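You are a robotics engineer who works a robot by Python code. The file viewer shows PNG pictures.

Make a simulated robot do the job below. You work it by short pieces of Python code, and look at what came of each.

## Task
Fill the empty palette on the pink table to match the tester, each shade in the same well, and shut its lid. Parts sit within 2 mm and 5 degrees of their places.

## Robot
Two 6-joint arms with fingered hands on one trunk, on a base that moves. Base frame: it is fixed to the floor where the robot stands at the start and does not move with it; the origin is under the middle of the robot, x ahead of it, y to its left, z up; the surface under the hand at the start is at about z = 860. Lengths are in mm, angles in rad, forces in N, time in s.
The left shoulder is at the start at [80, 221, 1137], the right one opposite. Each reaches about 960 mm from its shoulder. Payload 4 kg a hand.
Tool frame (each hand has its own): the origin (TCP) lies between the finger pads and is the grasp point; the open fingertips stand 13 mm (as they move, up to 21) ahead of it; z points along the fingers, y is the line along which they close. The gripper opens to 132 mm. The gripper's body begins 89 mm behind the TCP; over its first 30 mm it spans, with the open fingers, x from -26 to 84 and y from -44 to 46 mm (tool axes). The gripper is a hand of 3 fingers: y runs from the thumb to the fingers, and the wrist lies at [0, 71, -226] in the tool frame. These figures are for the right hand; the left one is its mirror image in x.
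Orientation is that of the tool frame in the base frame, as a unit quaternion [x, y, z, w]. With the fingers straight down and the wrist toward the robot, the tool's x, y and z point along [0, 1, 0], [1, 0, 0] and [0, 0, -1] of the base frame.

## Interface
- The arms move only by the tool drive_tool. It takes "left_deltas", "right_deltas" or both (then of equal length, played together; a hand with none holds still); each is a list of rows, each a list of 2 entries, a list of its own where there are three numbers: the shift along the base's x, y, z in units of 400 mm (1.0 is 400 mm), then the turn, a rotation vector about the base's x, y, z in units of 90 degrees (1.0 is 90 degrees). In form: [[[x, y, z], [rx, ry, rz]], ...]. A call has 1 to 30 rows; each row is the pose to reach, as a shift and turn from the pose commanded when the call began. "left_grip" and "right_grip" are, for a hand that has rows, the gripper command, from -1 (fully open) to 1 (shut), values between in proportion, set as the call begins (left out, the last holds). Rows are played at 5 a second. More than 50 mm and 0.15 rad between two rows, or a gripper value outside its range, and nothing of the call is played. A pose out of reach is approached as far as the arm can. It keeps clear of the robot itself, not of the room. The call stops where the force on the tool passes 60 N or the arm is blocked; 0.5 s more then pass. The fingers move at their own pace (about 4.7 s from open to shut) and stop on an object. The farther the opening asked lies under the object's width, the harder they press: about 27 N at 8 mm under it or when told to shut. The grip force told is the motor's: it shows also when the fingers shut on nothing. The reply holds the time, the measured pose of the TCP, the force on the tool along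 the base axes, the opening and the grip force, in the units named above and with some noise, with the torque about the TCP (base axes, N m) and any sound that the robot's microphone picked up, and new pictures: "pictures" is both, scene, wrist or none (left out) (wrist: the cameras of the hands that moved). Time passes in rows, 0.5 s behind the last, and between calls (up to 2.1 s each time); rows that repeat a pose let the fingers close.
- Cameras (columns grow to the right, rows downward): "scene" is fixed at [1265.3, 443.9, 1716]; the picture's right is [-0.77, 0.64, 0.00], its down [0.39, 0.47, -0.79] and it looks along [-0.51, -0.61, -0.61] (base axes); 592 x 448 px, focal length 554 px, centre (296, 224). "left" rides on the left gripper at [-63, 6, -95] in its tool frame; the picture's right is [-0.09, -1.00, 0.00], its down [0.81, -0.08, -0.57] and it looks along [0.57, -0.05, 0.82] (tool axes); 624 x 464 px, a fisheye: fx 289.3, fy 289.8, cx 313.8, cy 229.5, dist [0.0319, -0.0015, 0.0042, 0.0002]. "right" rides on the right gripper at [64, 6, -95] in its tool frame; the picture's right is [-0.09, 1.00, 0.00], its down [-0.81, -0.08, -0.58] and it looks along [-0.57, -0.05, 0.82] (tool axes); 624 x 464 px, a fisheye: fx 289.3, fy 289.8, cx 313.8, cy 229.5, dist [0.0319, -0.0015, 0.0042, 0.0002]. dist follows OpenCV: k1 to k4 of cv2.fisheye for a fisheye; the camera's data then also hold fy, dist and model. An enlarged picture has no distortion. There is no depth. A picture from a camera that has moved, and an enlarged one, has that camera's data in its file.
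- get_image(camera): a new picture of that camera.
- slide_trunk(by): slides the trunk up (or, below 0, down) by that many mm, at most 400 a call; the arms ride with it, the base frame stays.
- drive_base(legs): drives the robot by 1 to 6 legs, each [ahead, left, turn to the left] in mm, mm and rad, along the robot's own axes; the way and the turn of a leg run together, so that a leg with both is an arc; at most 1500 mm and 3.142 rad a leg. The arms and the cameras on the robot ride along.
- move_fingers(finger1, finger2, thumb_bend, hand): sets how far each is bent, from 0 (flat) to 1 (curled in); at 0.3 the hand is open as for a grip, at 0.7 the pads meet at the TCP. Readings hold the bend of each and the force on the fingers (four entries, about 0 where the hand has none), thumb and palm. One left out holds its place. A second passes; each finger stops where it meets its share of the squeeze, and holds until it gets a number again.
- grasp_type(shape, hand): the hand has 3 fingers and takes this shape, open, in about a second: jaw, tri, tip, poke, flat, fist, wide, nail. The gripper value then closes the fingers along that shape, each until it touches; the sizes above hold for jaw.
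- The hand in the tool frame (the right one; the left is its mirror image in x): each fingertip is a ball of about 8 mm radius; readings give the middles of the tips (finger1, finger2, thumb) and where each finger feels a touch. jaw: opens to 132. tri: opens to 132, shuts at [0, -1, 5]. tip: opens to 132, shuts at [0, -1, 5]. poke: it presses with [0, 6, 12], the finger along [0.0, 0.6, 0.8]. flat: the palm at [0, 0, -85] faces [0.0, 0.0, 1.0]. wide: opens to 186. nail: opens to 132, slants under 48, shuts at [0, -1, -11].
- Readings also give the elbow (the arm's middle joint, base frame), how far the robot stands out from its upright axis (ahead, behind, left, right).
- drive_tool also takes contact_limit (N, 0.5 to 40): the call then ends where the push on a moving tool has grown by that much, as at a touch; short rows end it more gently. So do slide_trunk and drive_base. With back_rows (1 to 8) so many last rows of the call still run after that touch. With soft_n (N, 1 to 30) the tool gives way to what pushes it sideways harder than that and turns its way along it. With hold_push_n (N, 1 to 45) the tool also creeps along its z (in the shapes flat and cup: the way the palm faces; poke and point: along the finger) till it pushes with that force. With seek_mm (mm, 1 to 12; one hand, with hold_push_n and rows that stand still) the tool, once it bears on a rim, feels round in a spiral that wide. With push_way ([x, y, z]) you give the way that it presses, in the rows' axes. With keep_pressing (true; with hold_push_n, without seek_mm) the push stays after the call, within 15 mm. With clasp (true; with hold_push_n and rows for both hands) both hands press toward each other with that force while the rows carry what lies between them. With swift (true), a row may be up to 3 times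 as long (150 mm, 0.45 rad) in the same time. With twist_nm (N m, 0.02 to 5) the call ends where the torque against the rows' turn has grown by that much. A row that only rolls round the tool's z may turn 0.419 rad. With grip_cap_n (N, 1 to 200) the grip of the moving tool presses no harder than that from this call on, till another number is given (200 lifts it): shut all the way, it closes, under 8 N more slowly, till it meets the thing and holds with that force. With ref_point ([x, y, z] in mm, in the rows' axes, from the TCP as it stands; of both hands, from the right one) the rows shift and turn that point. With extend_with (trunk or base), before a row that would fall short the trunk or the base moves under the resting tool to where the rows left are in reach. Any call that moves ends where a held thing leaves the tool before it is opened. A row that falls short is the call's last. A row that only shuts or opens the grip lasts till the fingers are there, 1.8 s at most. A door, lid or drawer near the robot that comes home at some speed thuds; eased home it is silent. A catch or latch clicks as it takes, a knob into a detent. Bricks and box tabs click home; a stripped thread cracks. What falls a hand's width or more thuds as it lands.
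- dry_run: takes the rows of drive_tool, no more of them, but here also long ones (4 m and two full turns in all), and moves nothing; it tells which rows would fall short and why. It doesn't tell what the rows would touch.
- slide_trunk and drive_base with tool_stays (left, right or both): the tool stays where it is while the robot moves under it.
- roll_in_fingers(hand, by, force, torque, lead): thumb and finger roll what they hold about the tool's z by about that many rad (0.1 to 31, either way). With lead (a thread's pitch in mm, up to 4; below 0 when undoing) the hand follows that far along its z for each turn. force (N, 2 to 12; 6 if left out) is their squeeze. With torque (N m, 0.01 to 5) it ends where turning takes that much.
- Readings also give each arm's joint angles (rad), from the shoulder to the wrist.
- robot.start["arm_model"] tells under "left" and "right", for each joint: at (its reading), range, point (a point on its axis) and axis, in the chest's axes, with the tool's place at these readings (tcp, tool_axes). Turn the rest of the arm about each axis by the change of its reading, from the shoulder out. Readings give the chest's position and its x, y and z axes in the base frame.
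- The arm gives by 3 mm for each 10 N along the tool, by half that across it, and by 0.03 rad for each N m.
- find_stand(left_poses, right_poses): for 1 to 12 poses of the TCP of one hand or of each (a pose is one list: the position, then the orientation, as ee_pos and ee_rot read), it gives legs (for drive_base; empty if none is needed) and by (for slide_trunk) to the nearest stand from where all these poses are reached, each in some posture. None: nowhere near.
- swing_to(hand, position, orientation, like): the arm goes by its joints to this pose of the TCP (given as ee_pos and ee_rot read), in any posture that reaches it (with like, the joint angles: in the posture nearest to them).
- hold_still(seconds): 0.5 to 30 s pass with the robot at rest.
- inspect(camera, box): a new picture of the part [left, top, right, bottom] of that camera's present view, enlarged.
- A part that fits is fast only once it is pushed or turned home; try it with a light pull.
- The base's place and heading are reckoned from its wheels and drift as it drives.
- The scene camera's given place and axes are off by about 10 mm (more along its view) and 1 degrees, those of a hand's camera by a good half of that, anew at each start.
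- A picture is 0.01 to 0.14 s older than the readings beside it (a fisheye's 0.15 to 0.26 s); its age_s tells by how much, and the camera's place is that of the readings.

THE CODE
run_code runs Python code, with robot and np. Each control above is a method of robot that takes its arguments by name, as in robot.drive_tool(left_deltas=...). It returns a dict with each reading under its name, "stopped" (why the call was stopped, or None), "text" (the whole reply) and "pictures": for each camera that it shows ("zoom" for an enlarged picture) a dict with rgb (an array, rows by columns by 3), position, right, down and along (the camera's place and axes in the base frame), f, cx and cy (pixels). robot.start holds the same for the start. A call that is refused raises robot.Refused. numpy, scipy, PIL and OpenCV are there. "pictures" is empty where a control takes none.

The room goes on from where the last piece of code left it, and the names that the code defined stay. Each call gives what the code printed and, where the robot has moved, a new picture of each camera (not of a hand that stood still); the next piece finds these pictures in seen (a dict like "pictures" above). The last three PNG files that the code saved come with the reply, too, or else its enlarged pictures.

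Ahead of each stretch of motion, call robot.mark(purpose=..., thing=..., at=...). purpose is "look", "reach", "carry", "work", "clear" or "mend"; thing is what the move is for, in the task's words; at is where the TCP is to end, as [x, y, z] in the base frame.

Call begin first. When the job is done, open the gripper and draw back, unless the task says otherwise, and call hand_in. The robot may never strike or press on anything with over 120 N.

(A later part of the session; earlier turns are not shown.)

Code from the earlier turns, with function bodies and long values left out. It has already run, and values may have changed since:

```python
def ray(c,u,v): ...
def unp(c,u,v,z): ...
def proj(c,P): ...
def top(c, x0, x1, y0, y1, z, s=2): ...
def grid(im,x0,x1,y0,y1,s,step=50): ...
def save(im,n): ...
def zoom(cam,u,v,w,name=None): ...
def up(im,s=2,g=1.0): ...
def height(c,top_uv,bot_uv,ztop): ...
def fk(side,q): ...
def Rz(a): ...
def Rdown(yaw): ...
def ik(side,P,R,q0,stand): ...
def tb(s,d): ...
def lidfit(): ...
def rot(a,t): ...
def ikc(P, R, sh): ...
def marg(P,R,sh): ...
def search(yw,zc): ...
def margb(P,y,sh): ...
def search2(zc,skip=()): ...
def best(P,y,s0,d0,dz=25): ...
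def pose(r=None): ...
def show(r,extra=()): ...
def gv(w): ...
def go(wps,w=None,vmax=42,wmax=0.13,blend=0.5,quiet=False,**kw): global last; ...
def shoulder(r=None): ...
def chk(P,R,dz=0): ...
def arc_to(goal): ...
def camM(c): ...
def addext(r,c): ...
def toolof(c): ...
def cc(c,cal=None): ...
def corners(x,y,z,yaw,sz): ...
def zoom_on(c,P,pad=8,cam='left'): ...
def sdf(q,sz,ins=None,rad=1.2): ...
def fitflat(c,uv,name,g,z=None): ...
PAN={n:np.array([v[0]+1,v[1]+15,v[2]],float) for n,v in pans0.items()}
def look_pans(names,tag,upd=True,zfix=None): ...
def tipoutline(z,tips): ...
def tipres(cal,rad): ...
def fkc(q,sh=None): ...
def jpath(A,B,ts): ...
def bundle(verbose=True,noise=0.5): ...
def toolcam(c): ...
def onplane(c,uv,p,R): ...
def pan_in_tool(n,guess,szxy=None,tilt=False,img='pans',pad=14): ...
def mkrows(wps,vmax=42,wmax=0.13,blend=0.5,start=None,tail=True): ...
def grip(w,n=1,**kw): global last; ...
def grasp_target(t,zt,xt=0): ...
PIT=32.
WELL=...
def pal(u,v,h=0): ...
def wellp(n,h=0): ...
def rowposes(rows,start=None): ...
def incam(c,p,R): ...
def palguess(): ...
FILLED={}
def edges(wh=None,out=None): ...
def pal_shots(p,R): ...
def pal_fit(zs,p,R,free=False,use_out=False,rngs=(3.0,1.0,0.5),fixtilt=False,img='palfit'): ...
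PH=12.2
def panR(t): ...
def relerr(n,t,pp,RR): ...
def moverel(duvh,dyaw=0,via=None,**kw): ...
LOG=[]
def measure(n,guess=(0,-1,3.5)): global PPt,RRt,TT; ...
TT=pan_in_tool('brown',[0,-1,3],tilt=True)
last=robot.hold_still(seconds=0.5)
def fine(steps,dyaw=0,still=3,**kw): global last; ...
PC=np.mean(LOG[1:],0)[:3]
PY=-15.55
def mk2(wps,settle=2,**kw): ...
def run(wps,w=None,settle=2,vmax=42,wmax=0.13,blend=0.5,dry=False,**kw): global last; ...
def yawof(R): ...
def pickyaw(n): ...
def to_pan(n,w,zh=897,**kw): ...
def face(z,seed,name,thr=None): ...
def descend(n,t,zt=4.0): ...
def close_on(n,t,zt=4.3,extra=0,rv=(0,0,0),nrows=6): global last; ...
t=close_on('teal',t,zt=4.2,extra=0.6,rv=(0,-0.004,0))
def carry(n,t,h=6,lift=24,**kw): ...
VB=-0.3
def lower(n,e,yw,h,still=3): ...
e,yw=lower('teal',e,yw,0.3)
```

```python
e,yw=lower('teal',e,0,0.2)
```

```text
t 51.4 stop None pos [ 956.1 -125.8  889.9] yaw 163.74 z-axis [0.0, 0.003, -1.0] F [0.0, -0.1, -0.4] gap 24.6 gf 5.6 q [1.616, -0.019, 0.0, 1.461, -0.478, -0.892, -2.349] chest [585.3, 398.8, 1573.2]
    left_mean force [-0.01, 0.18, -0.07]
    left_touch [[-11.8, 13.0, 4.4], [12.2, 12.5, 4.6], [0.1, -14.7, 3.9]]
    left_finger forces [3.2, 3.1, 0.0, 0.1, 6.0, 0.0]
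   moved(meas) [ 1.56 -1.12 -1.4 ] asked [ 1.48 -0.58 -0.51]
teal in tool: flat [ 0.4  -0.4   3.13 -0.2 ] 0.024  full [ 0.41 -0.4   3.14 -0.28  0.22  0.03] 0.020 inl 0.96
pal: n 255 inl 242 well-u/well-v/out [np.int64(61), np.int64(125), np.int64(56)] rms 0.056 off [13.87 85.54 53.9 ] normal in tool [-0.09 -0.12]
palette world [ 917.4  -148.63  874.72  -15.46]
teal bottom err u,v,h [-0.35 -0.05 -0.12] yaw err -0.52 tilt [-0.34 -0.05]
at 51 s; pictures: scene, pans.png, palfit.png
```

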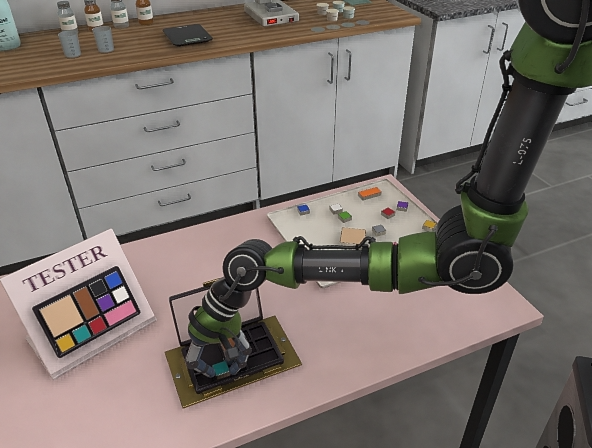

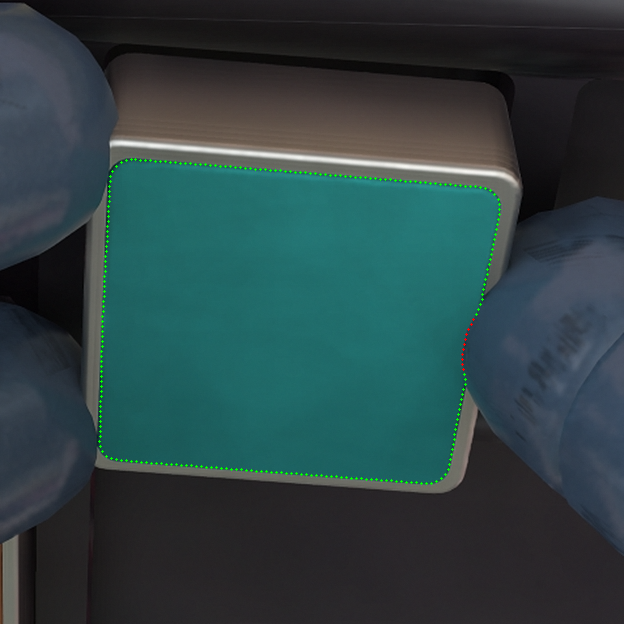

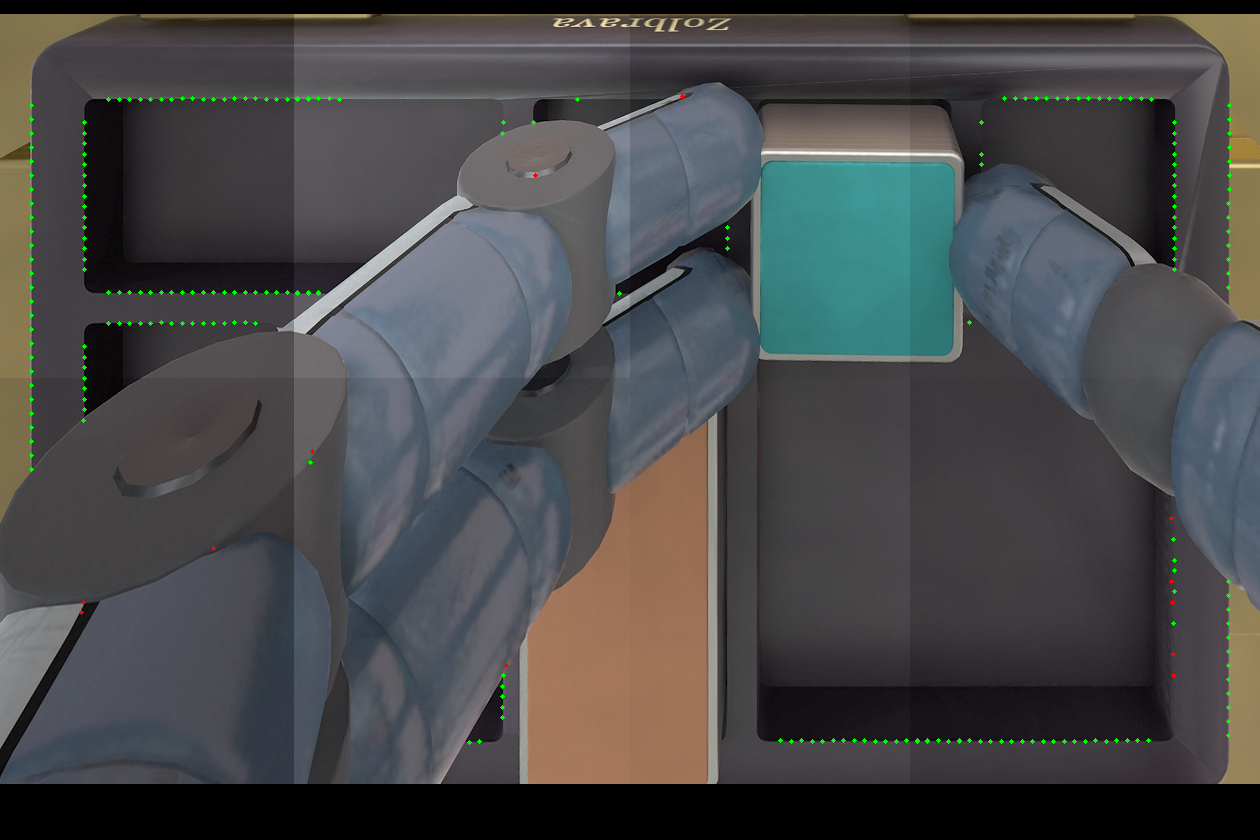

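```python
def release(n,w):
    robot.mark(purpose='clear',thing=n+' pan',at=wellp(n,35).round().tolist())
    grip(w,n=2); FILLED[n]=1
    r=measure(n,guess=(0,-1,TT[2]+6+max(e[2],-3))); FILLED[n]=r; return r
e,yw=release('teal',36)
```

```text
t 52.6 stop None pos [ 956.2 -125.9  890.1] yaw 163.74 z-axis [0.0, 0.0, -1.0] F [0.1, 0.0, 0.4] gap 35.6 gf 0.1 q [1.616, -0.019, 0.0, 1.461, -0.478, -0.892, -2.349] chest [585.3, 398.8, 1573.2]
    left_fingertips [[-12.0, 24.5, 5.4], [12.0, 25.2, 4.5], [-0.5, -26.6, 3.7]]
    left_finger forces [0.0, 0.0, 0.1, 0.1, 0.0, 0.0]
[]
teal in tool: flat [ 0.12 -1.08  9.54 -0.87] 0.051  full [ 0.36 -1.11  9.92 -0.72 -0.3   0.63] 0.016 inl 1.00
pal: n 279 inl 260 well-u/well-v/out [np.int64(82), np.int64(122), np.int64(56)] rms 0.054 off [13.87 85.54 53.9 ] normal in tool [-0.1  -0.15]
palette world [ 917.39 -148.67  874.78  -15.46]
teal bottom err u,v,h [ 0.39 -0.2  -6.65] yaw err -0.08 tilt [0.15 0.53]
at 53 s; pictures: scene, left, pans.png, palfit.png
```

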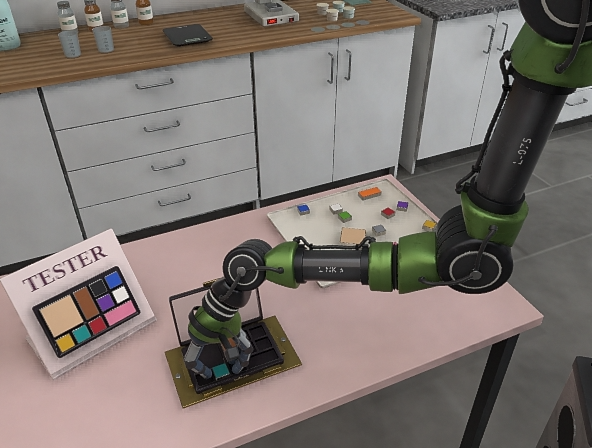

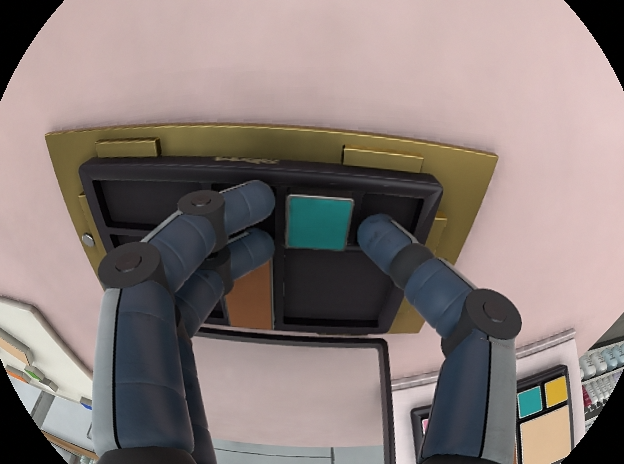

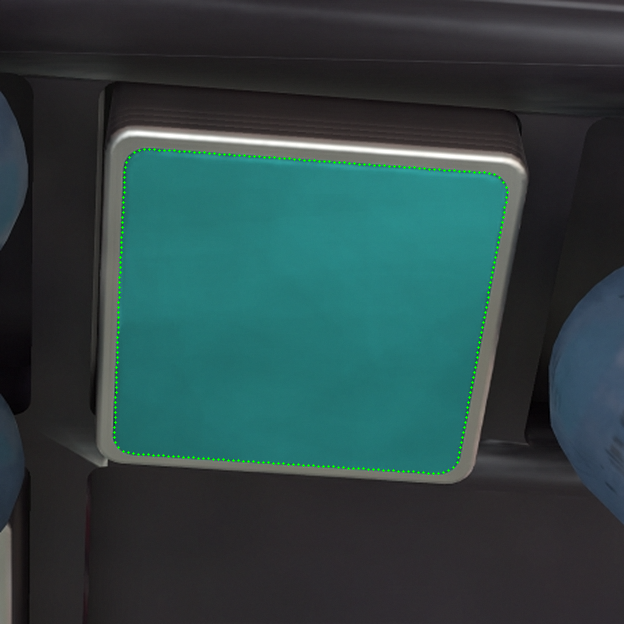

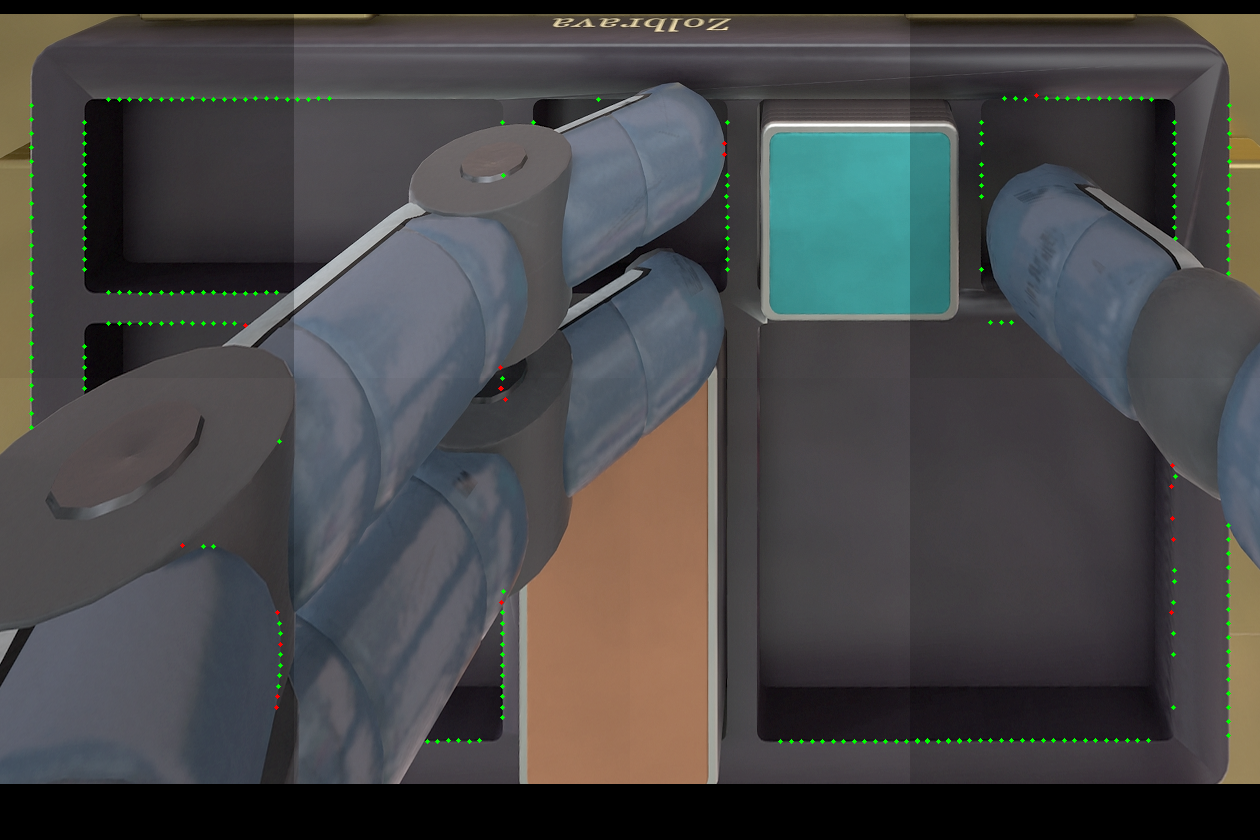

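```python
def to_pan(n,w,zh=897,**kw):
    p,R=pose(); g=PAN[n]; y=pickyaw(n); Rg=Rz(y-yawof(R))@R; v=(Rz(PY).T@(p-PC))[1]
    a=pal(-125,max(v,0)+5,45); e=np.array([g[0],g[1],zh])+Rdown(y)@[0,0.7,0]; m=e+(a-e)/np.linalg.norm(a-e)*30; m[2]=912
    robot.mark(purpose='reach',thing=n+' pan',at=[round(g[0]),round(g[1]),879])
    run([(np.r_[p[:2],PC[2]+35],R),(a,R),(m,Rg),(e,Rg)],w=w,vmax=[18,42,44,24],settle=3,**kw)
def descend(n,t,zt=4.6):
    p,R=pose(); Rg=Rz(-t[3])@R; pg=p+Rdown(yawof(R))@t[:3]-Rdown(yawof(Rg))@[0,-0.7,zt]
    run([(pg+[0,0,12],Rg),(pg,Rg)],vmax=9,settle=3)
    return pan_in_tool(n,[0,-0.7,4])
to_pan('pink',72)
t=pan_in_tool('pink',[0,0,22])
```

```text
18 rows; min margin 0.134 | every row is in reach
t 56.3 stop None pos [ 460.2 -163.3  897.4] yaw 178.79 z-axis [0.001, -0.001, -1.0] F [0.5, 0.8, 0.1] gap 71.9 gf 0.1 q [0.251, 0.15, 0.0, 1.281, -0.564, -1.852, -0.962] chest [583.5, 398.2, 1573.8]
   target [ 457.51 -162.21  897.  ]
pink in tool: flat [-0.72  0.88 21.3  -0.21] 0.033  full [-0.67  0.84 21.38 -0.02 -0.34  0.28] 0.020 inl 1.00
at 56 s; pictures: scene, left, pans.png
```

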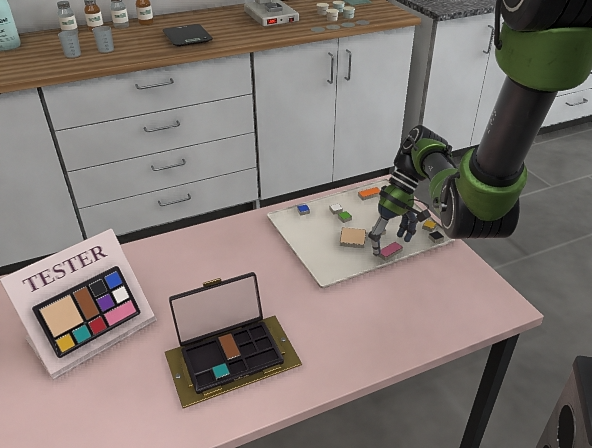

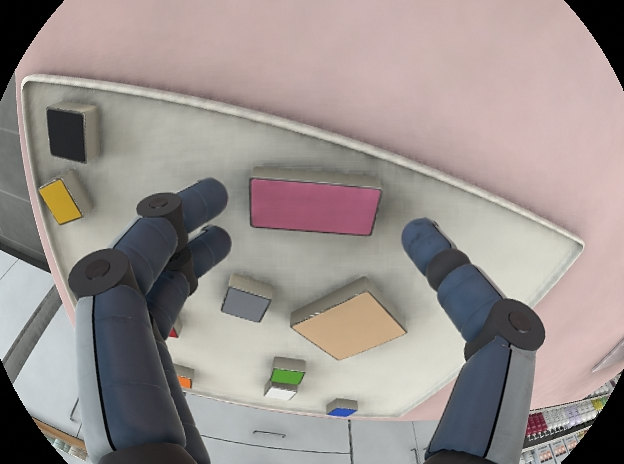

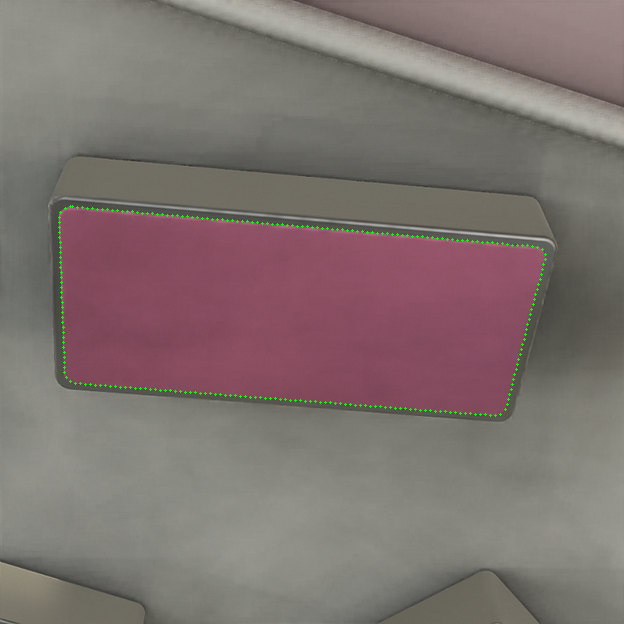

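```python
t=descend('pink',t)
if abs(t[0])<2.5 and abs(t[1]+0.9)<3 and abs(t[2]-4.3)<2: t=close_on('pink',t,zt=4.0)
```

```text
7 rows; min margin 0.167 | every row is in reach
t 57.8 stop None pos [ 459.  -161.6  878.6] yaw 179.19 z-axis [0.004, -0.001, -1.0] F [0.0, 0.5, -0.3] gap 71.9 gf 0.1 q [0.25, 0.169, 0.0, 1.204, -0.552, -1.81, -0.922] chest [583.4, 398.2, 1573.8]
   target [ 458.64 -162.55  880.7 ]
pink in tool: flat [-0.61 -1.44  3.82  0.25] 0.053  full [-0.48 -1.47  4.01  0.38 -0.21  0.47] 0.023 inl 1.00
shift [0.55 0.6  0.18]
t 60.0 stop None pos [ 456.8 -161.2  879.4] yaw 179.19 z-axis [0.004, -0.001, -1.0] F [0.4, 0.3, -0.4] gap 55.1 gf 6.2 q [0.246, 0.169, 0.0, 1.204, -0.55, -1.812, -0.92] chest [583.4, 398.1, 1573.8]
    left_mean force [-0.31, -0.1, -0.18]
    left_touch [[-10.0, 28.7, 4.8], [12.5, 30.4, 4.8], [0.4, -29.9, 4.6]]
    left_fingertips [[-11.1, 36.0, 5.5], [11.4, 36.0, 5.1], [0.4, -36.4, 4.1]]
    left_finger forces [2.6, 3.1, 0.0, 0.0, 5.8, 0.0]
pink in tool: flat [-0.44 -0.59  3.4  -0.05] 0.031  full [ 0.17 -0.45  4.28  0.13 -0.26  0.88] 0.023 inl 0.96
at 60 s; pictures: scene, left, pans.png
```

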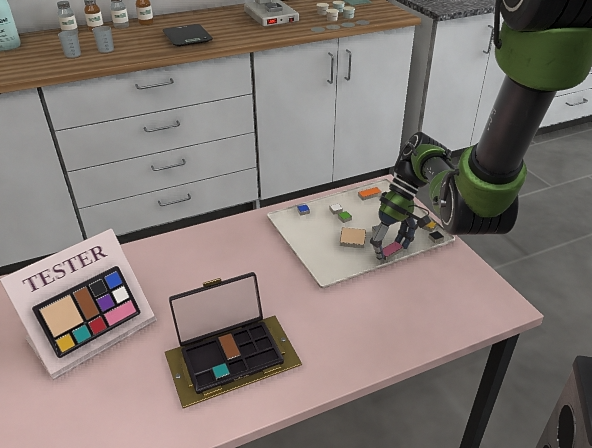

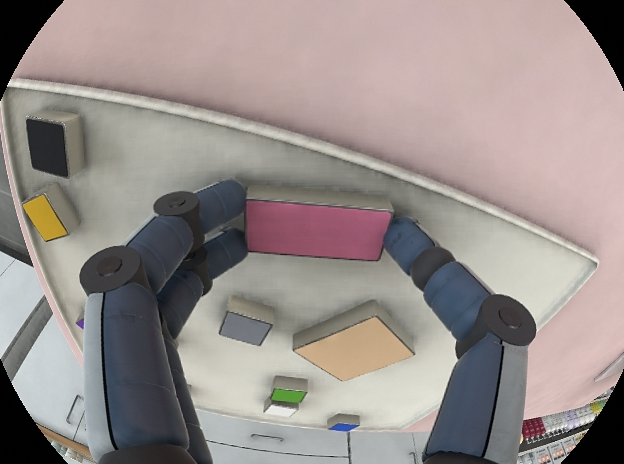

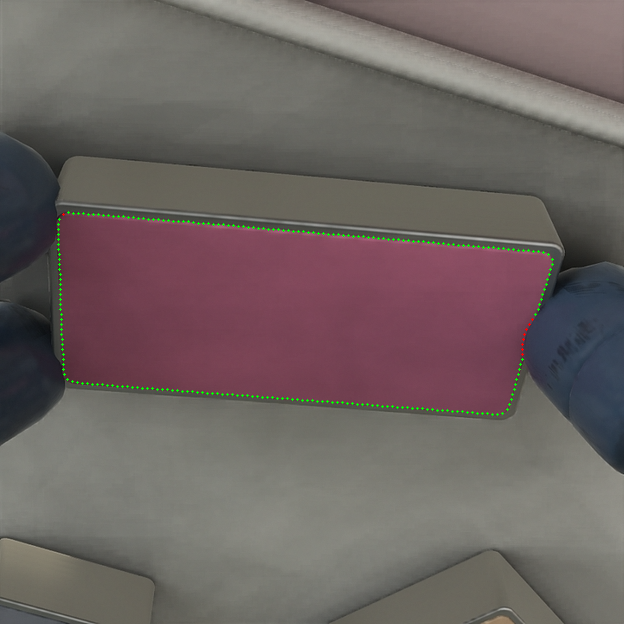

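```python
carry('pink',t,h=4)
e,yw=measure('pink')
if np.abs(e[:2]).max()<4 and 1<e[2]<8: e,yw=lower('pink',e,yw,0.2)
```

```text
18 rows; min margin 0.146 | every row is in reach
t 63.7 stop None pos [ 879.3 -103.3  895.6] yaw 164.73 z-axis [-0.002, -0.001, -1.0] F [-0.5, 0.6, -0.2] gap 55.1 gf 6.2 q [1.464, -0.19, 0.0, 1.646, -0.557, -0.986, -2.178] chest [585.6, 397.5, 1573.0]
   target [ 878.74 -104.35  895.36]
pink in tool: flat [-0.45 -0.58  3.32 -0.06] 0.031  full [ 0.17 -0.43  4.21  0.14 -0.29  0.88] 0.024 inl 0.97
pal: n 354 inl 330 well-u/well-v/out [np.int64(141), np.int64(141), np.int64(48)] rms 0.067 off [13.87 85.54 53.9 ] normal in tool [ 0.1  -0.24]
palette world [ 918.58 -147.65  874.68  -15.56]
pink bottom err u,v,h [-1.41 -0.18  4.24] yaw err 0.14 tilt [0.04 0.98]
t 64.8 stop None pos [ 880.7 -103.8  892.6] yaw 164.73 z-axis [-0.002, -0.001, -1.0] F [0.0, 0.6, -0.4] gap 55.1 gf 6.2 q [1.468, -0.187, 0.0, 1.634, -0.559, -0.977, -2.175] chest [585.4, 397.6, 1573.0]
    left_mean force [0.28, 0.15, -0.49]
    left_touch [[-10.2, 29.3, 5.5], [12.7, 29.4, 5.4], [-0.4, -29.8, 3.9]]
    left_finger forces [2.6, 3.2, 0.1, 0.1, 5.8, 0.0]
   moved(meas) [ 1.48 -0.11 -3.  ] asked [ 1.41 -0.12 -4.04]
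pink in tool: flat [-0.45 -0.57  3.33 -0.04] 0.030  full [ 0.12 -0.45  4.14  0.18 -0.32  0.82] 0.023 inl 0.97
pal: n 363 inl 339 well-u/well-v/out [np.int64(151), np.int64(145), np.int64(43)] rms 0.065 off [13.87 85.54 53.9 ] normal in tool [ 0.16 -0.21]
palette world [ 918.63 -148.18  874.78  -15.57]
pink bottom err u,v,h [-0.1   0.25  1.21] yaw err 0.11 tilt [0.1  0.97]
at 65 s; pictures: scene, left, pans.png, palfit.png
```

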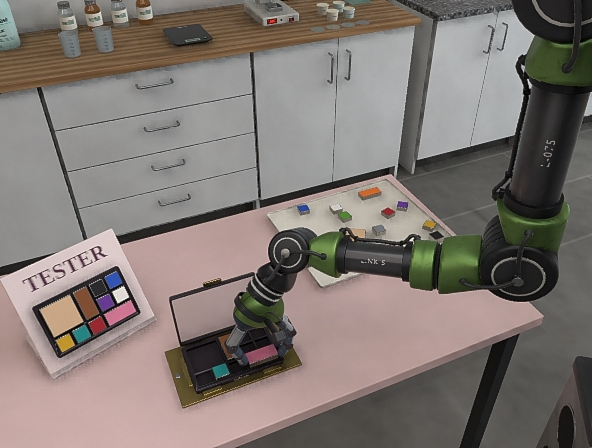

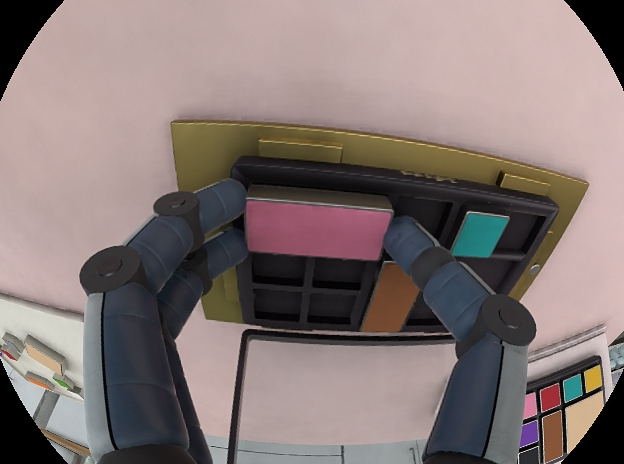

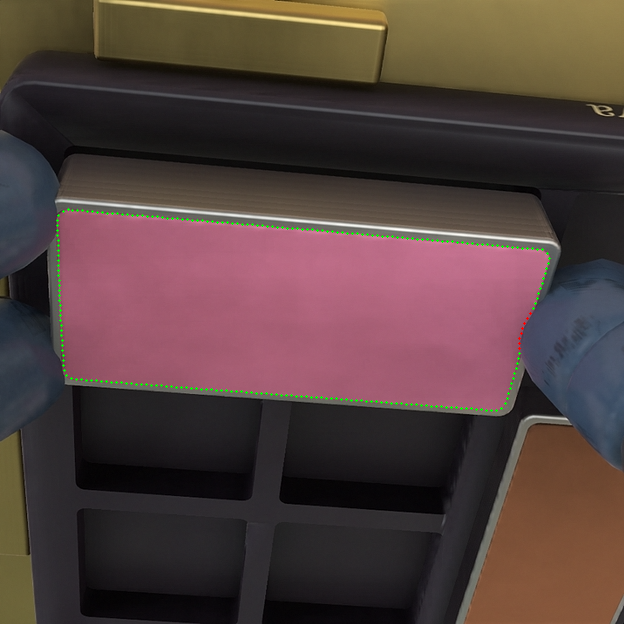

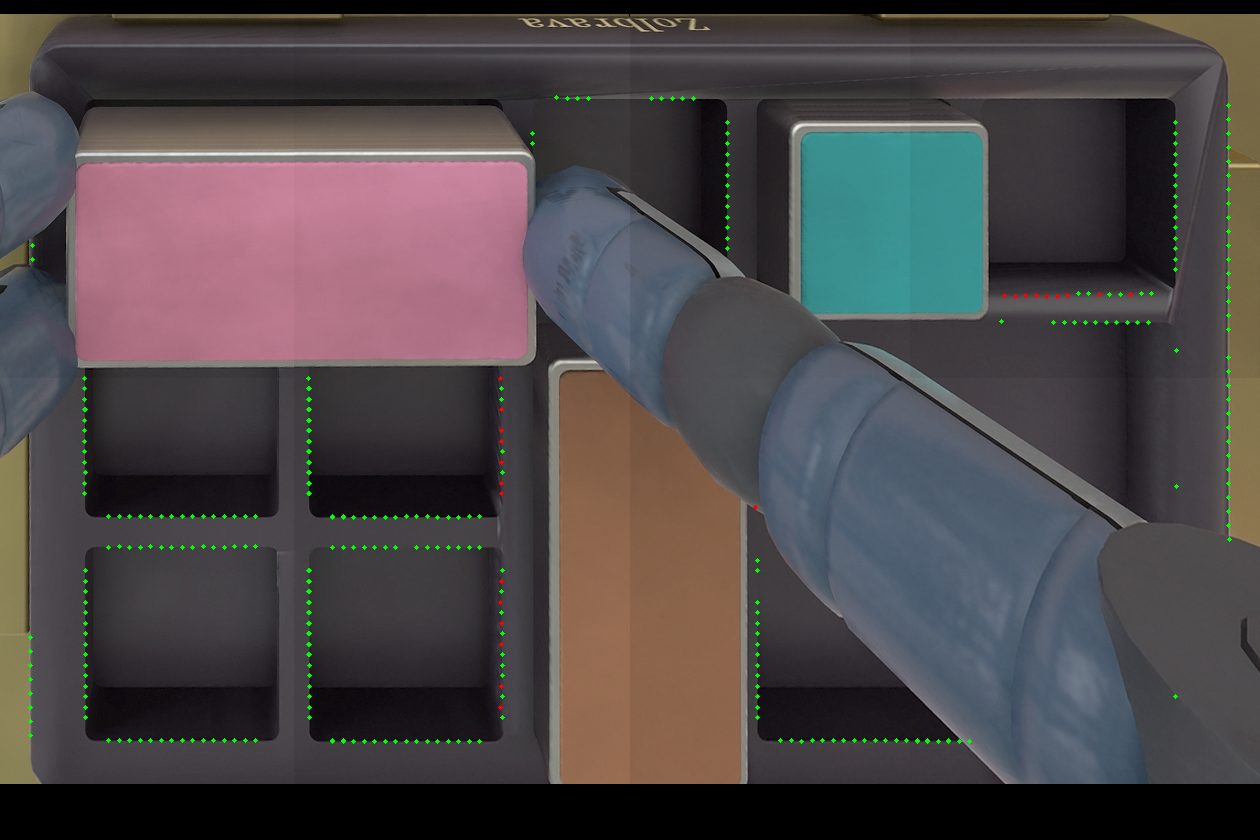

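```python
e,yw=lower('pink',e,0,-0.8,still=2)
if abs(e[0])<0.6 and abs(e[1]-VB)<0.7: e,yw=release('pink',67)
```

```text
t 65.8 stop None pos [ 880.8 -104.6  890.1] yaw 164.73 z-axis [-0.002, -0.001, -1.0] F [-0.1, 0.1, 0.6] gap 55.1 gf 6.4 q [1.466, -0.183, 0.0, 1.627, -0.56, -0.974, -2.169] chest [585.4, 397.6, 1573.0]
    left_mean force [-0.27, 0.0, -0.56]
    left_touch [[-11.1, 28.7, 4.7], [11.8, 30.1, 4.9], [-0.1, -30.7, 3.9]]
    left_finger forces [2.6, 3.3, 0.1, 0.0, 5.7, 0.1]
   moved(meas) [ 0.31 -0.74 -2.5 ] asked [ 0.1  -0.55 -2.01]
pink in tool: flat [-0.45 -0.58  3.32 -0.04] 0.030  full [ 0.13 -0.45  4.16  0.17 -0.3   0.83] 0.023 inl 0.97
pal: n 370 inl 335 well-u/well-v/out [np.int64(155), np.int64(136), np.int64(44)] rms 0.065 off [13.87 85.54 53.9 ] normal in tool [ 0.14 -0.24]
palette world [ 919.21 -148.18  873.89  -15.57]
pink bottom err u,v,h [-0.33 -0.66 -0.42] yaw err 0.12 tilt [0.06 0.97]
t 67.0 stop None pos [ 880.8 -104.8  889.8] yaw 164.73 z-axis [-0.002, -0.001, -1.0] F [-0.1, 0.2, -0.4] gap 66.4 gf 0.1 q [1.466, -0.183, 0.0, 1.625, -0.56, -0.974, -2.169] chest [585.4, 397.6, 1573.0]
    left_fingertips [[-12.3, 40.9, 4.9], [12.1, 41.3, 4.8], [0.4, -42.9, 3.8]]
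    left_finger forces [0.1, 0.1, 0.1, 0.0, 0.0, 0.1]
[]
pink in tool: flat [-0.19 -0.92  9.97 -0.07] 0.030  full [-0.14 -0.94 10.05  0.03 -0.14  0.24] 0.023 inl 1.00
pal: n 389 inl 362 well-u/well-v/out [np.int64(168), np.int64(146), np.int64(48)] rms 0.066 off [13.87 85.54 53.9 ] normal in tool [ 0.16 -0.24]
palette world [ 919.11 -148.27  873.92  -15.56]
pink bottom err u,v,h [ 0.35 -0.35 -6.67] yaw err 0.26 tilt [-0.1  0.4]
at 67 s; pictures: scene, left, pans.png, palfit.png
```

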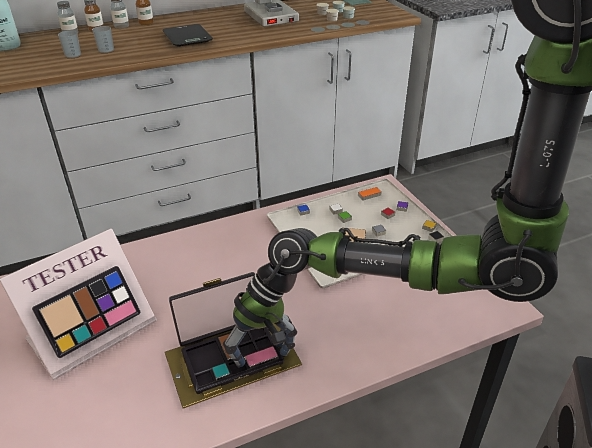

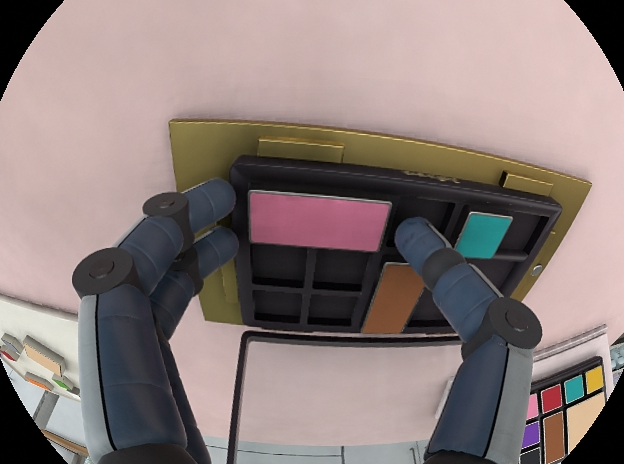

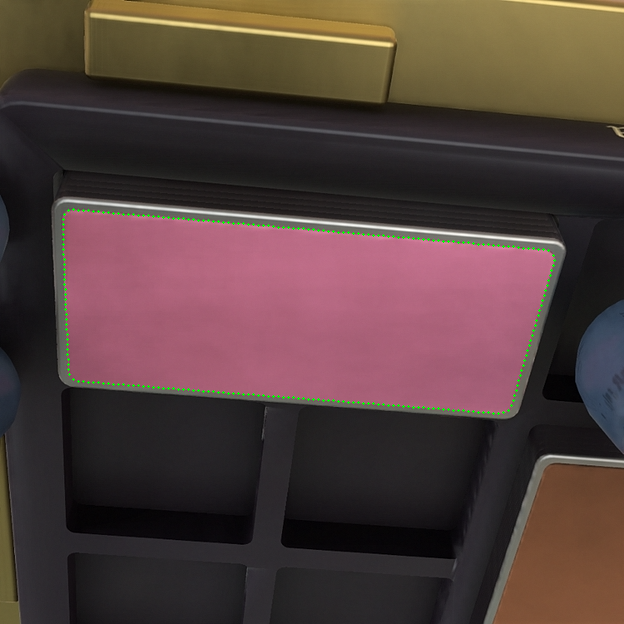

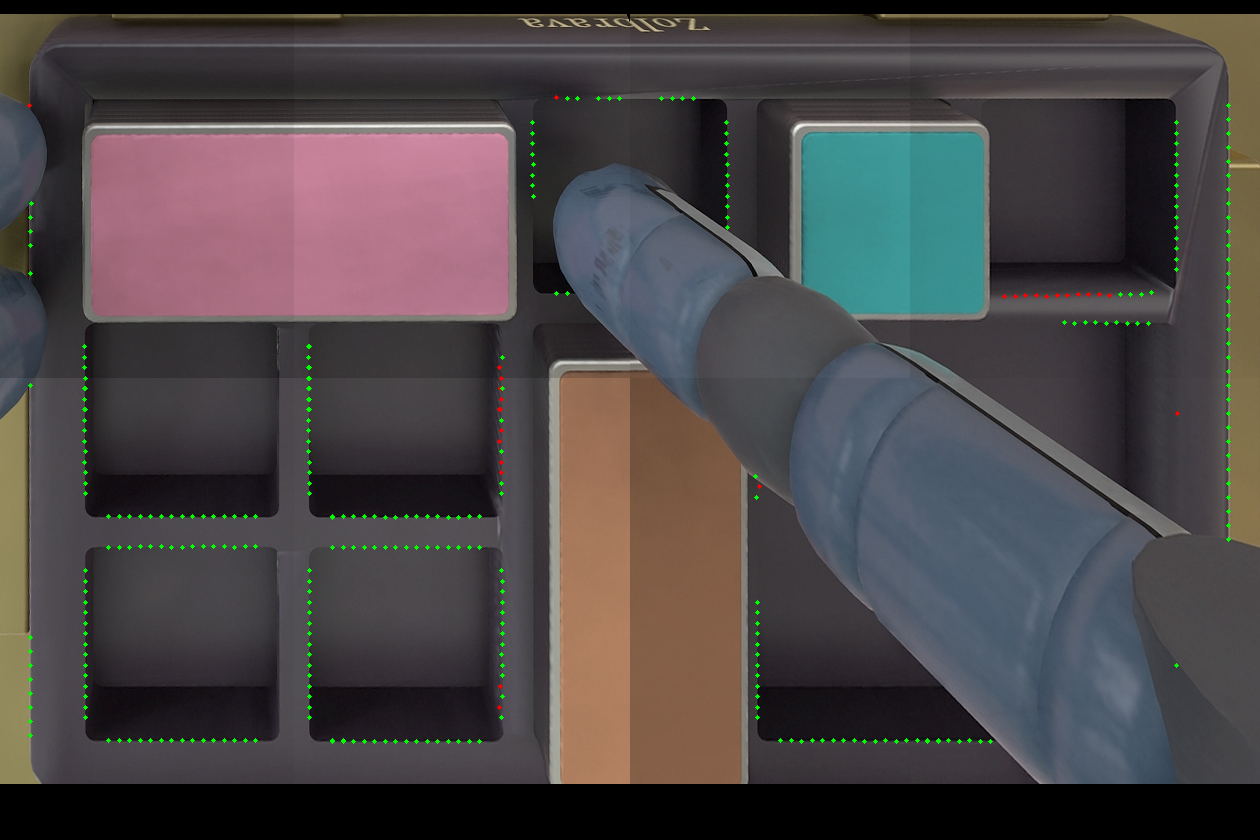

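```python
to_pan('beige',72)
t=pan_in_tool('beige',[0,0,22])
if np.abs(t[:2]).max()<6 and abs(t[2]-22)<4:
    t=descend('beige',t,zt=5.4)
    if abs(t[0])<2.5 and abs(t[1]+0.9)<3 and abs(t[2]-5)<2: t=close_on('beige',t,zt=4.9)
```

```text
17 rows; min margin 0.645 | every row is in reach
t 70.5 stop None pos [ 489.4 -253.3  896.2] yaw 131.22 z-axis [0.004, -0.0, -1.0] F [-0.2, -0.2, 0.2] gap 71.5 gf 0.0 q [0.408, 0.159, 0.0, 1.271, -0.698, -1.246, -1.738] chest [584.5, 397.6, 1573.6]
   target [ 490.45 -253.34  897.  ]
beige in tool: flat [-0.05  0.05 21.38 -0.19] 0.053  full [ 0.01 -0.02 21.47 -0.07 -0.51  0.35] 0.022 inl 1.00
6 rows; min margin 0.557 | every row is in reach
t 71.8 stop None pos [ 488.8 -253.1  880.2] yaw 131.22 z-axis [0.004, -0.0, -1.0] F [-0.2, -0.4, -0.8] gap 71.5 gf 0.1 q [0.407, 0.175, 0.0, 1.203, -0.71, -1.206, -1.702] chest [584.3, 397.4, 1573.6]
   target [ 488.94 -252.71  880.22]
beige in tool: flat [-1.04 -0.89  4.96 -0.17] 0.059  full [-0.97 -0.97  5.02 -0.07 -0.49  0.41] 0.026 inl 1.00
shift [ 0.78  0.69 -0.05]
t 73.2 stop None pos [ 489.  -253.5  881.3] yaw 131.22 z-axis [0.004, -0.0, -1.0] F [-0.5, 0.4, 0.5] gap 55.0 gf 6.2 q [0.407, 0.171, 0.0, 1.208, -0.71, -1.208, -1.702] chest [584.4, 397.3, 1573.6]
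    left_mean force [0.12, 0.23, 0.22]
    left_touch [[-11.5, 28.9, 5.0], [11.9, 30.2, 5.3], [0.2, -30.3, 5.3]]
    left_fingertips [[-11.9, 35.9, 5.5], [12.3, 36.5, 5.2], [-0.4, -35.8, 4.4]]
    left_finger forces [2.8, 3.0, 0.1, 0.0, 5.8, 0.0]
beige in tool: flat [ 0.01 -0.42  5.36 -0.23] 0.079  full [ 0.12 -0.54  5.49 -0.04 -0.69  0.5 ] 0.028 inl 0.96
at 73 s; pictures: scene, left, pans.png
```

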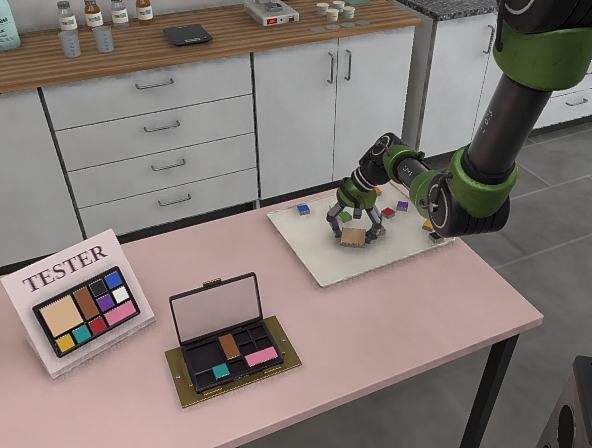

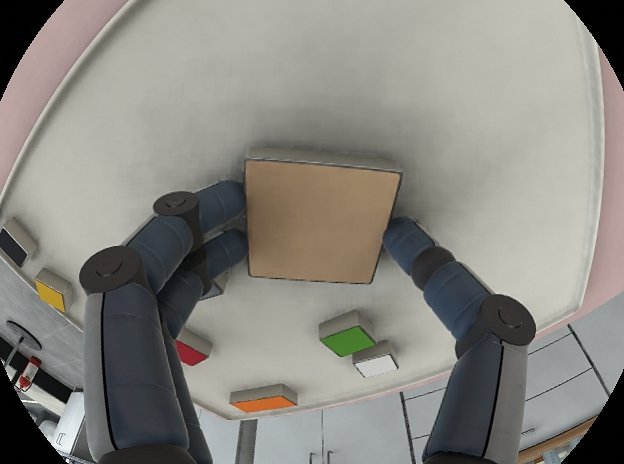

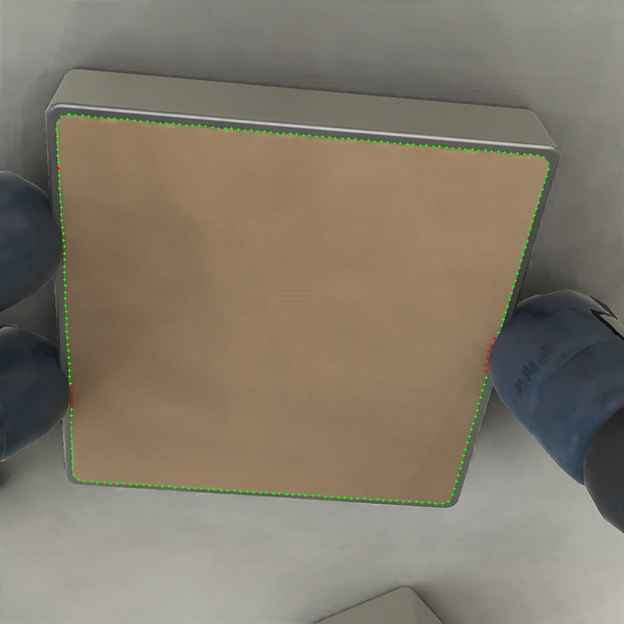

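```python
robot.mark(purpose='carry',thing='beige pan',at=wellp('beige',21).round().tolist())
p,R=pose(); run([(p+[0,0,20],R)],vmax=12,settle=0)
t=pan_in_tool('beige',[0,-0.5,5.4],tilt=True); show(last,['left_touch','left_finger forces'])
```

```text
3 rows; min margin 0.589 | every row is in reach
t 74.4 stop None pos [ 492.  -253.6  900.1] yaw 131.22 z-axis [0.004, -0.0, -1.0] F [-0.8, 0.6, -0.2] gap 55.0 gf 6.4 q [0.41, 0.154, 0.0, 1.292, -0.695, -1.257, -1.751] chest [584.3, 397.3, 1573.6]
   target [ 489.  -253.5  901.3]
beige in tool: flat [ 0.03 -0.38  5.33 -0.42] 0.052  full [ 0.12 -0.45  5.46 -0.03 -0.8   0.2 ] 0.031 inl 0.94
t 74.4 stop None pos [ 492.  -253.6  900.1] yaw 131.22 z-axis [0.004, -0.0, -1.0] F [-0.8, 0.6, -0.2] gap 55.0 gf 6.4 q [0.41, 0.154, 0.0, 1.292, -0.695, -1.257, -1.751] chest [584.3, 397.3, 1573.6]
    left_touch [[-10.7, 28.7, 4.6], [12.9, 29.1, 5.6], [0.8, -29.8, 4.8]]
    left_finger forces [3.1, 2.9, 0.1, 0.0, 5.9, 0.0]
at 74 s; pictures: scene, left, pans.png
```

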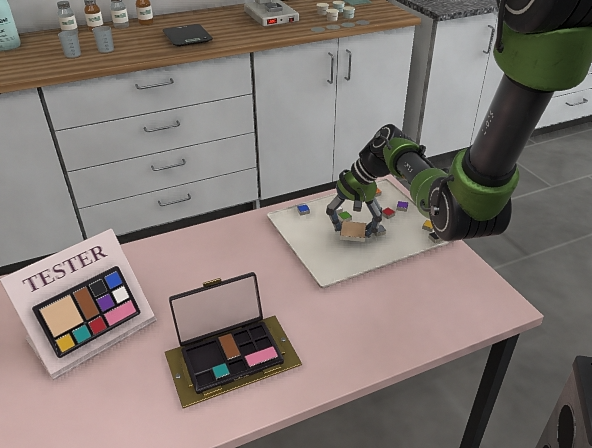

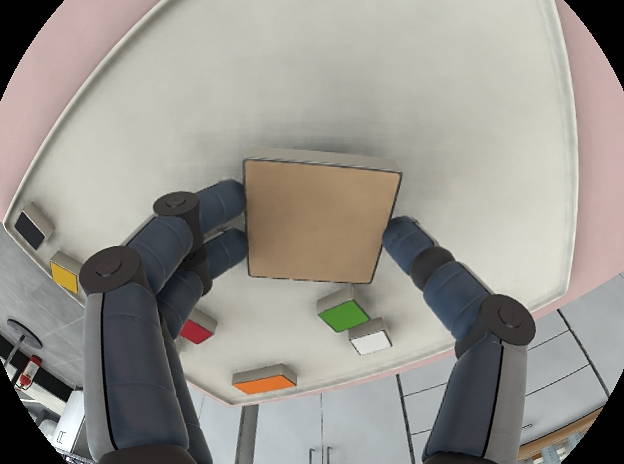

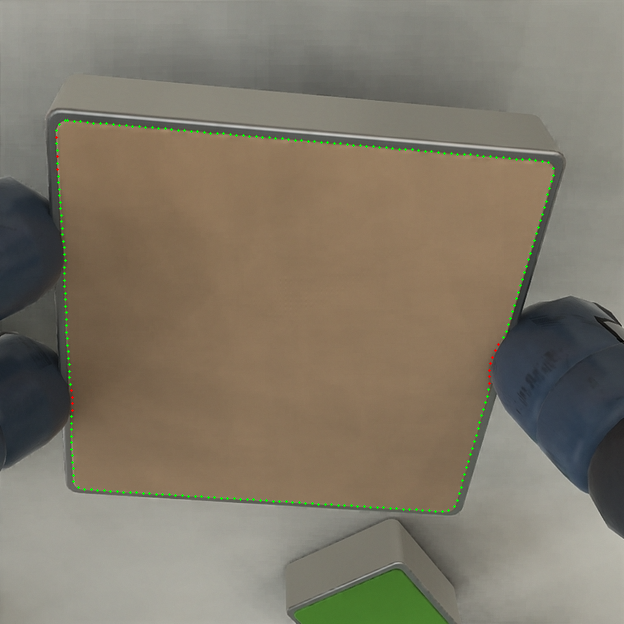

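```python
last['left_ee_pos']=[490.2,-253.4,900.8]
PC=np.mean(LOG[1:],0)[:3]; print(PC)
carry('beige',t,h=7.5,lift=3)
e,yw=measure('beige',guess=(0,-.5,5.4))
```

```text
[ 917.59 -148.29  874.8 ]
18 rows; min margin 0.693 | every row is in reach
t 78.1 stop None pos [ 958.3 -175.6  900.1] yaw 164.40 z-axis [0.001, -0.004, -1.0] F [0.8, 0.3, -0.2] gap 55.0 gf 6.0 q [1.541, 0.087, 0.0, 1.368, -0.52, -0.942, -2.262] chest [586.0, 398.2, 1574.3]
   target [ 959.14 -176.34  899.96]
beige in tool: flat [-0.01 -0.35  5.26 -0.4 ] 0.042  full [ 0.06 -0.39  5.38 -0.14 -0.52  0.16] 0.035 inl 0.93
pal: n 559 inl 525 well-u/well-v/out [np.int64(194), np.int64(176), np.int64(155)] rms 0.055 off [13.87 85.54 53.9 ] normal in tool [ 0.03 -0.09]
palette world [ 916.59 -148.14  874.85  -15.46]
beige bottom err u,v,h [-0.16  0.46  7.6 ] yaw err 0.01 tilt [0.43 0.19]
at 78 s; pictures: scene, left, pans.png, palfit.png
```

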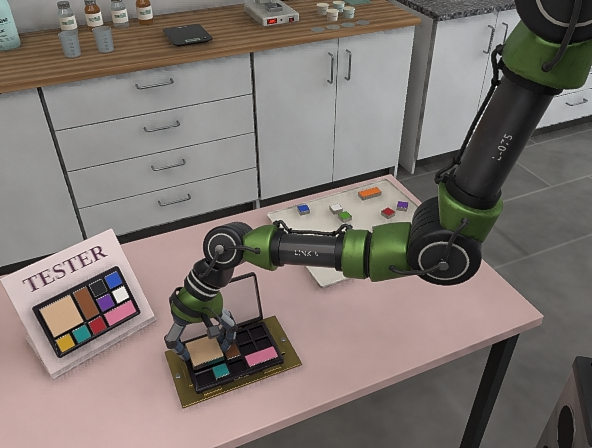

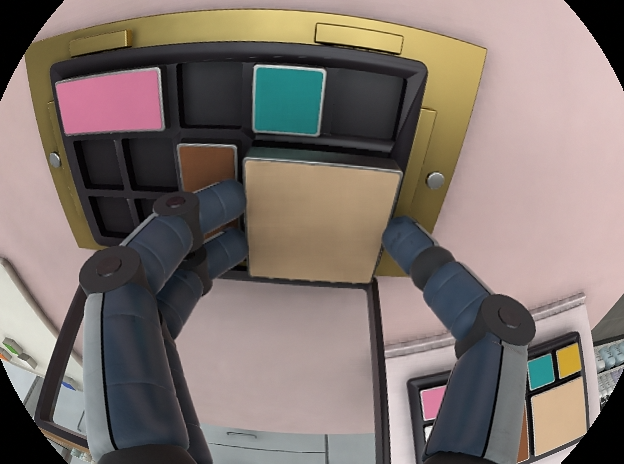

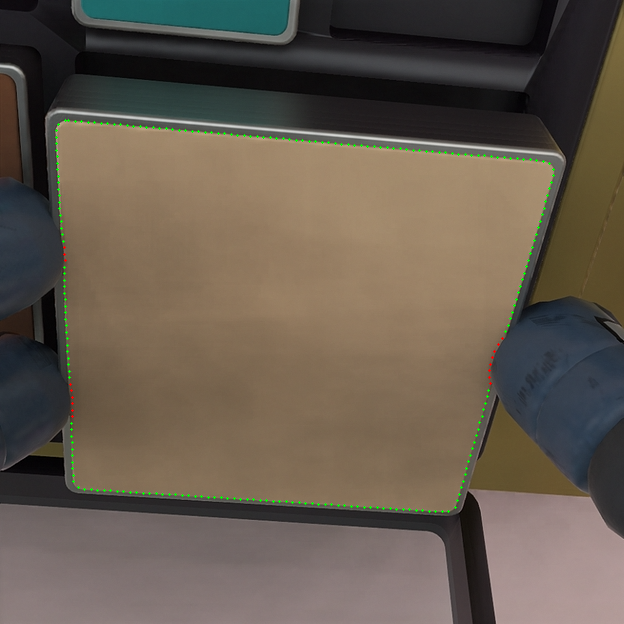

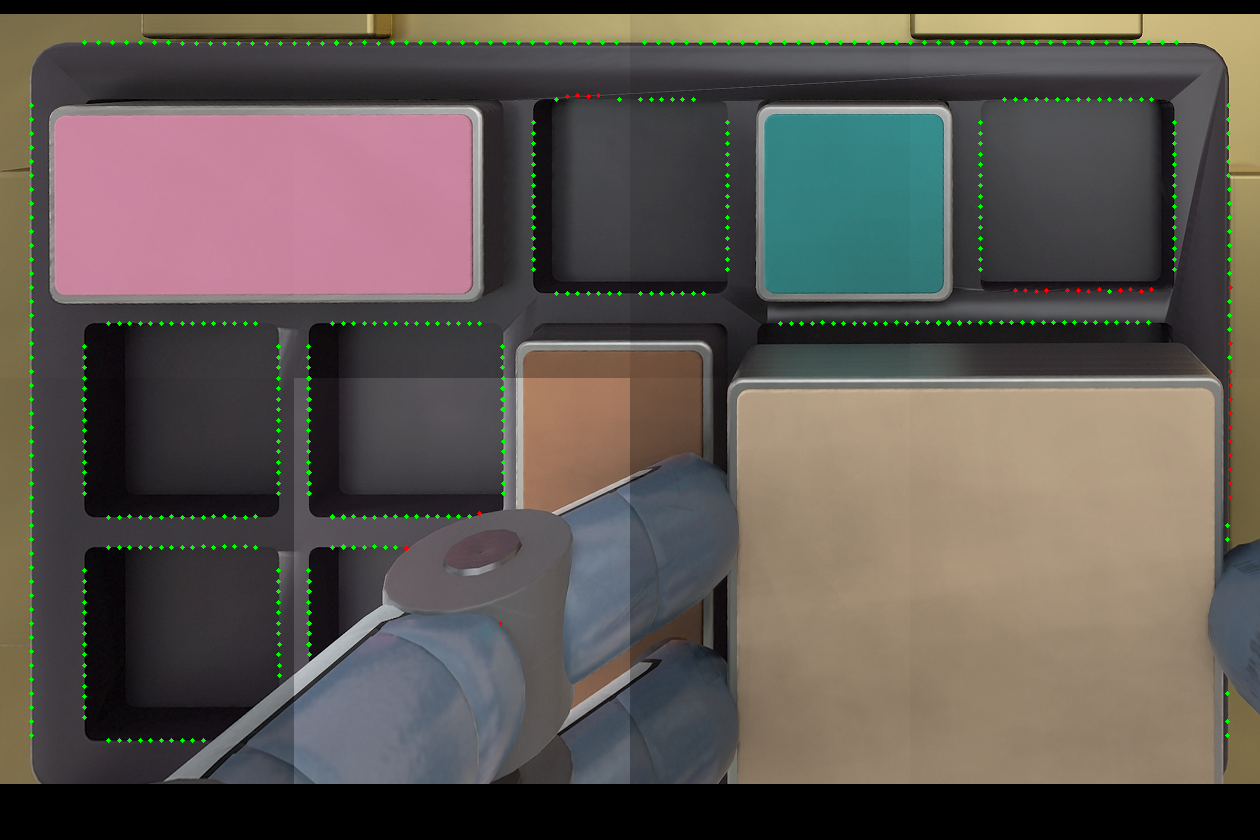

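```python
UB=-0.15
def lower(n,e,yw,h,still=3):
    d=np.array([UB-e[0],VB-e[1],h-e[2]])
    fine([d*[1,1,0.6],d] if abs(d[2])>2 else [d],-yw if abs(yw)>0.4 else 0,still=still)
    return measure(n,guess=TT[:3])
e,yw=lower('beige',e,yw,4.3)
```

```text
t 79.2 stop None pos [ 958.4 -176.9  896.3] yaw 164.31 z-axis [0.002, -0.003, -1.0] F [0.1, 0.2, -0.1] gap 55.0 gf 6.1 q [1.541, 0.091, 0.0, 1.354, -0.525, -0.932, -2.253] chest [586.0, 398.1, 1574.3]
    left_mean force [-0.09, -0.23, -0.44]
    left_touch [[-11.3, 28.6, 5.2], [12.0, 30.8, 5.2], [-0.2, -29.6, 4.8]]
    left_finger forces [2.9, 2.9, 0.1, 0.1, 5.9, 0.0]
   moved(meas) [ 0.44 -1.23 -3.8 ] asked [ 0.01 -0.76 -3.3 ]
beige in tool: flat [-0.01 -0.36  5.21 -0.4 ] 0.041  full [ 0.07 -0.41  5.36 -0.15 -0.53  0.19] 0.032 inl 0.94
pal: n 477 inl 451 well-u/well-v/out [np.int64(172), np.int64(160), np.int64(119)] rms 0.057 off [13.87 85.54 53.9 ] normal in tool [ 0.11 -0.22]
palette world [ 916.49 -148.77  874.93  -15.56]
beige bottom err u,v,h [ 0.27 -0.01  3.84] yaw err 0.02 tilt [0.32 0.3 ]
at 79 s; pictures: scene, left, pans.png, palfit.png
```

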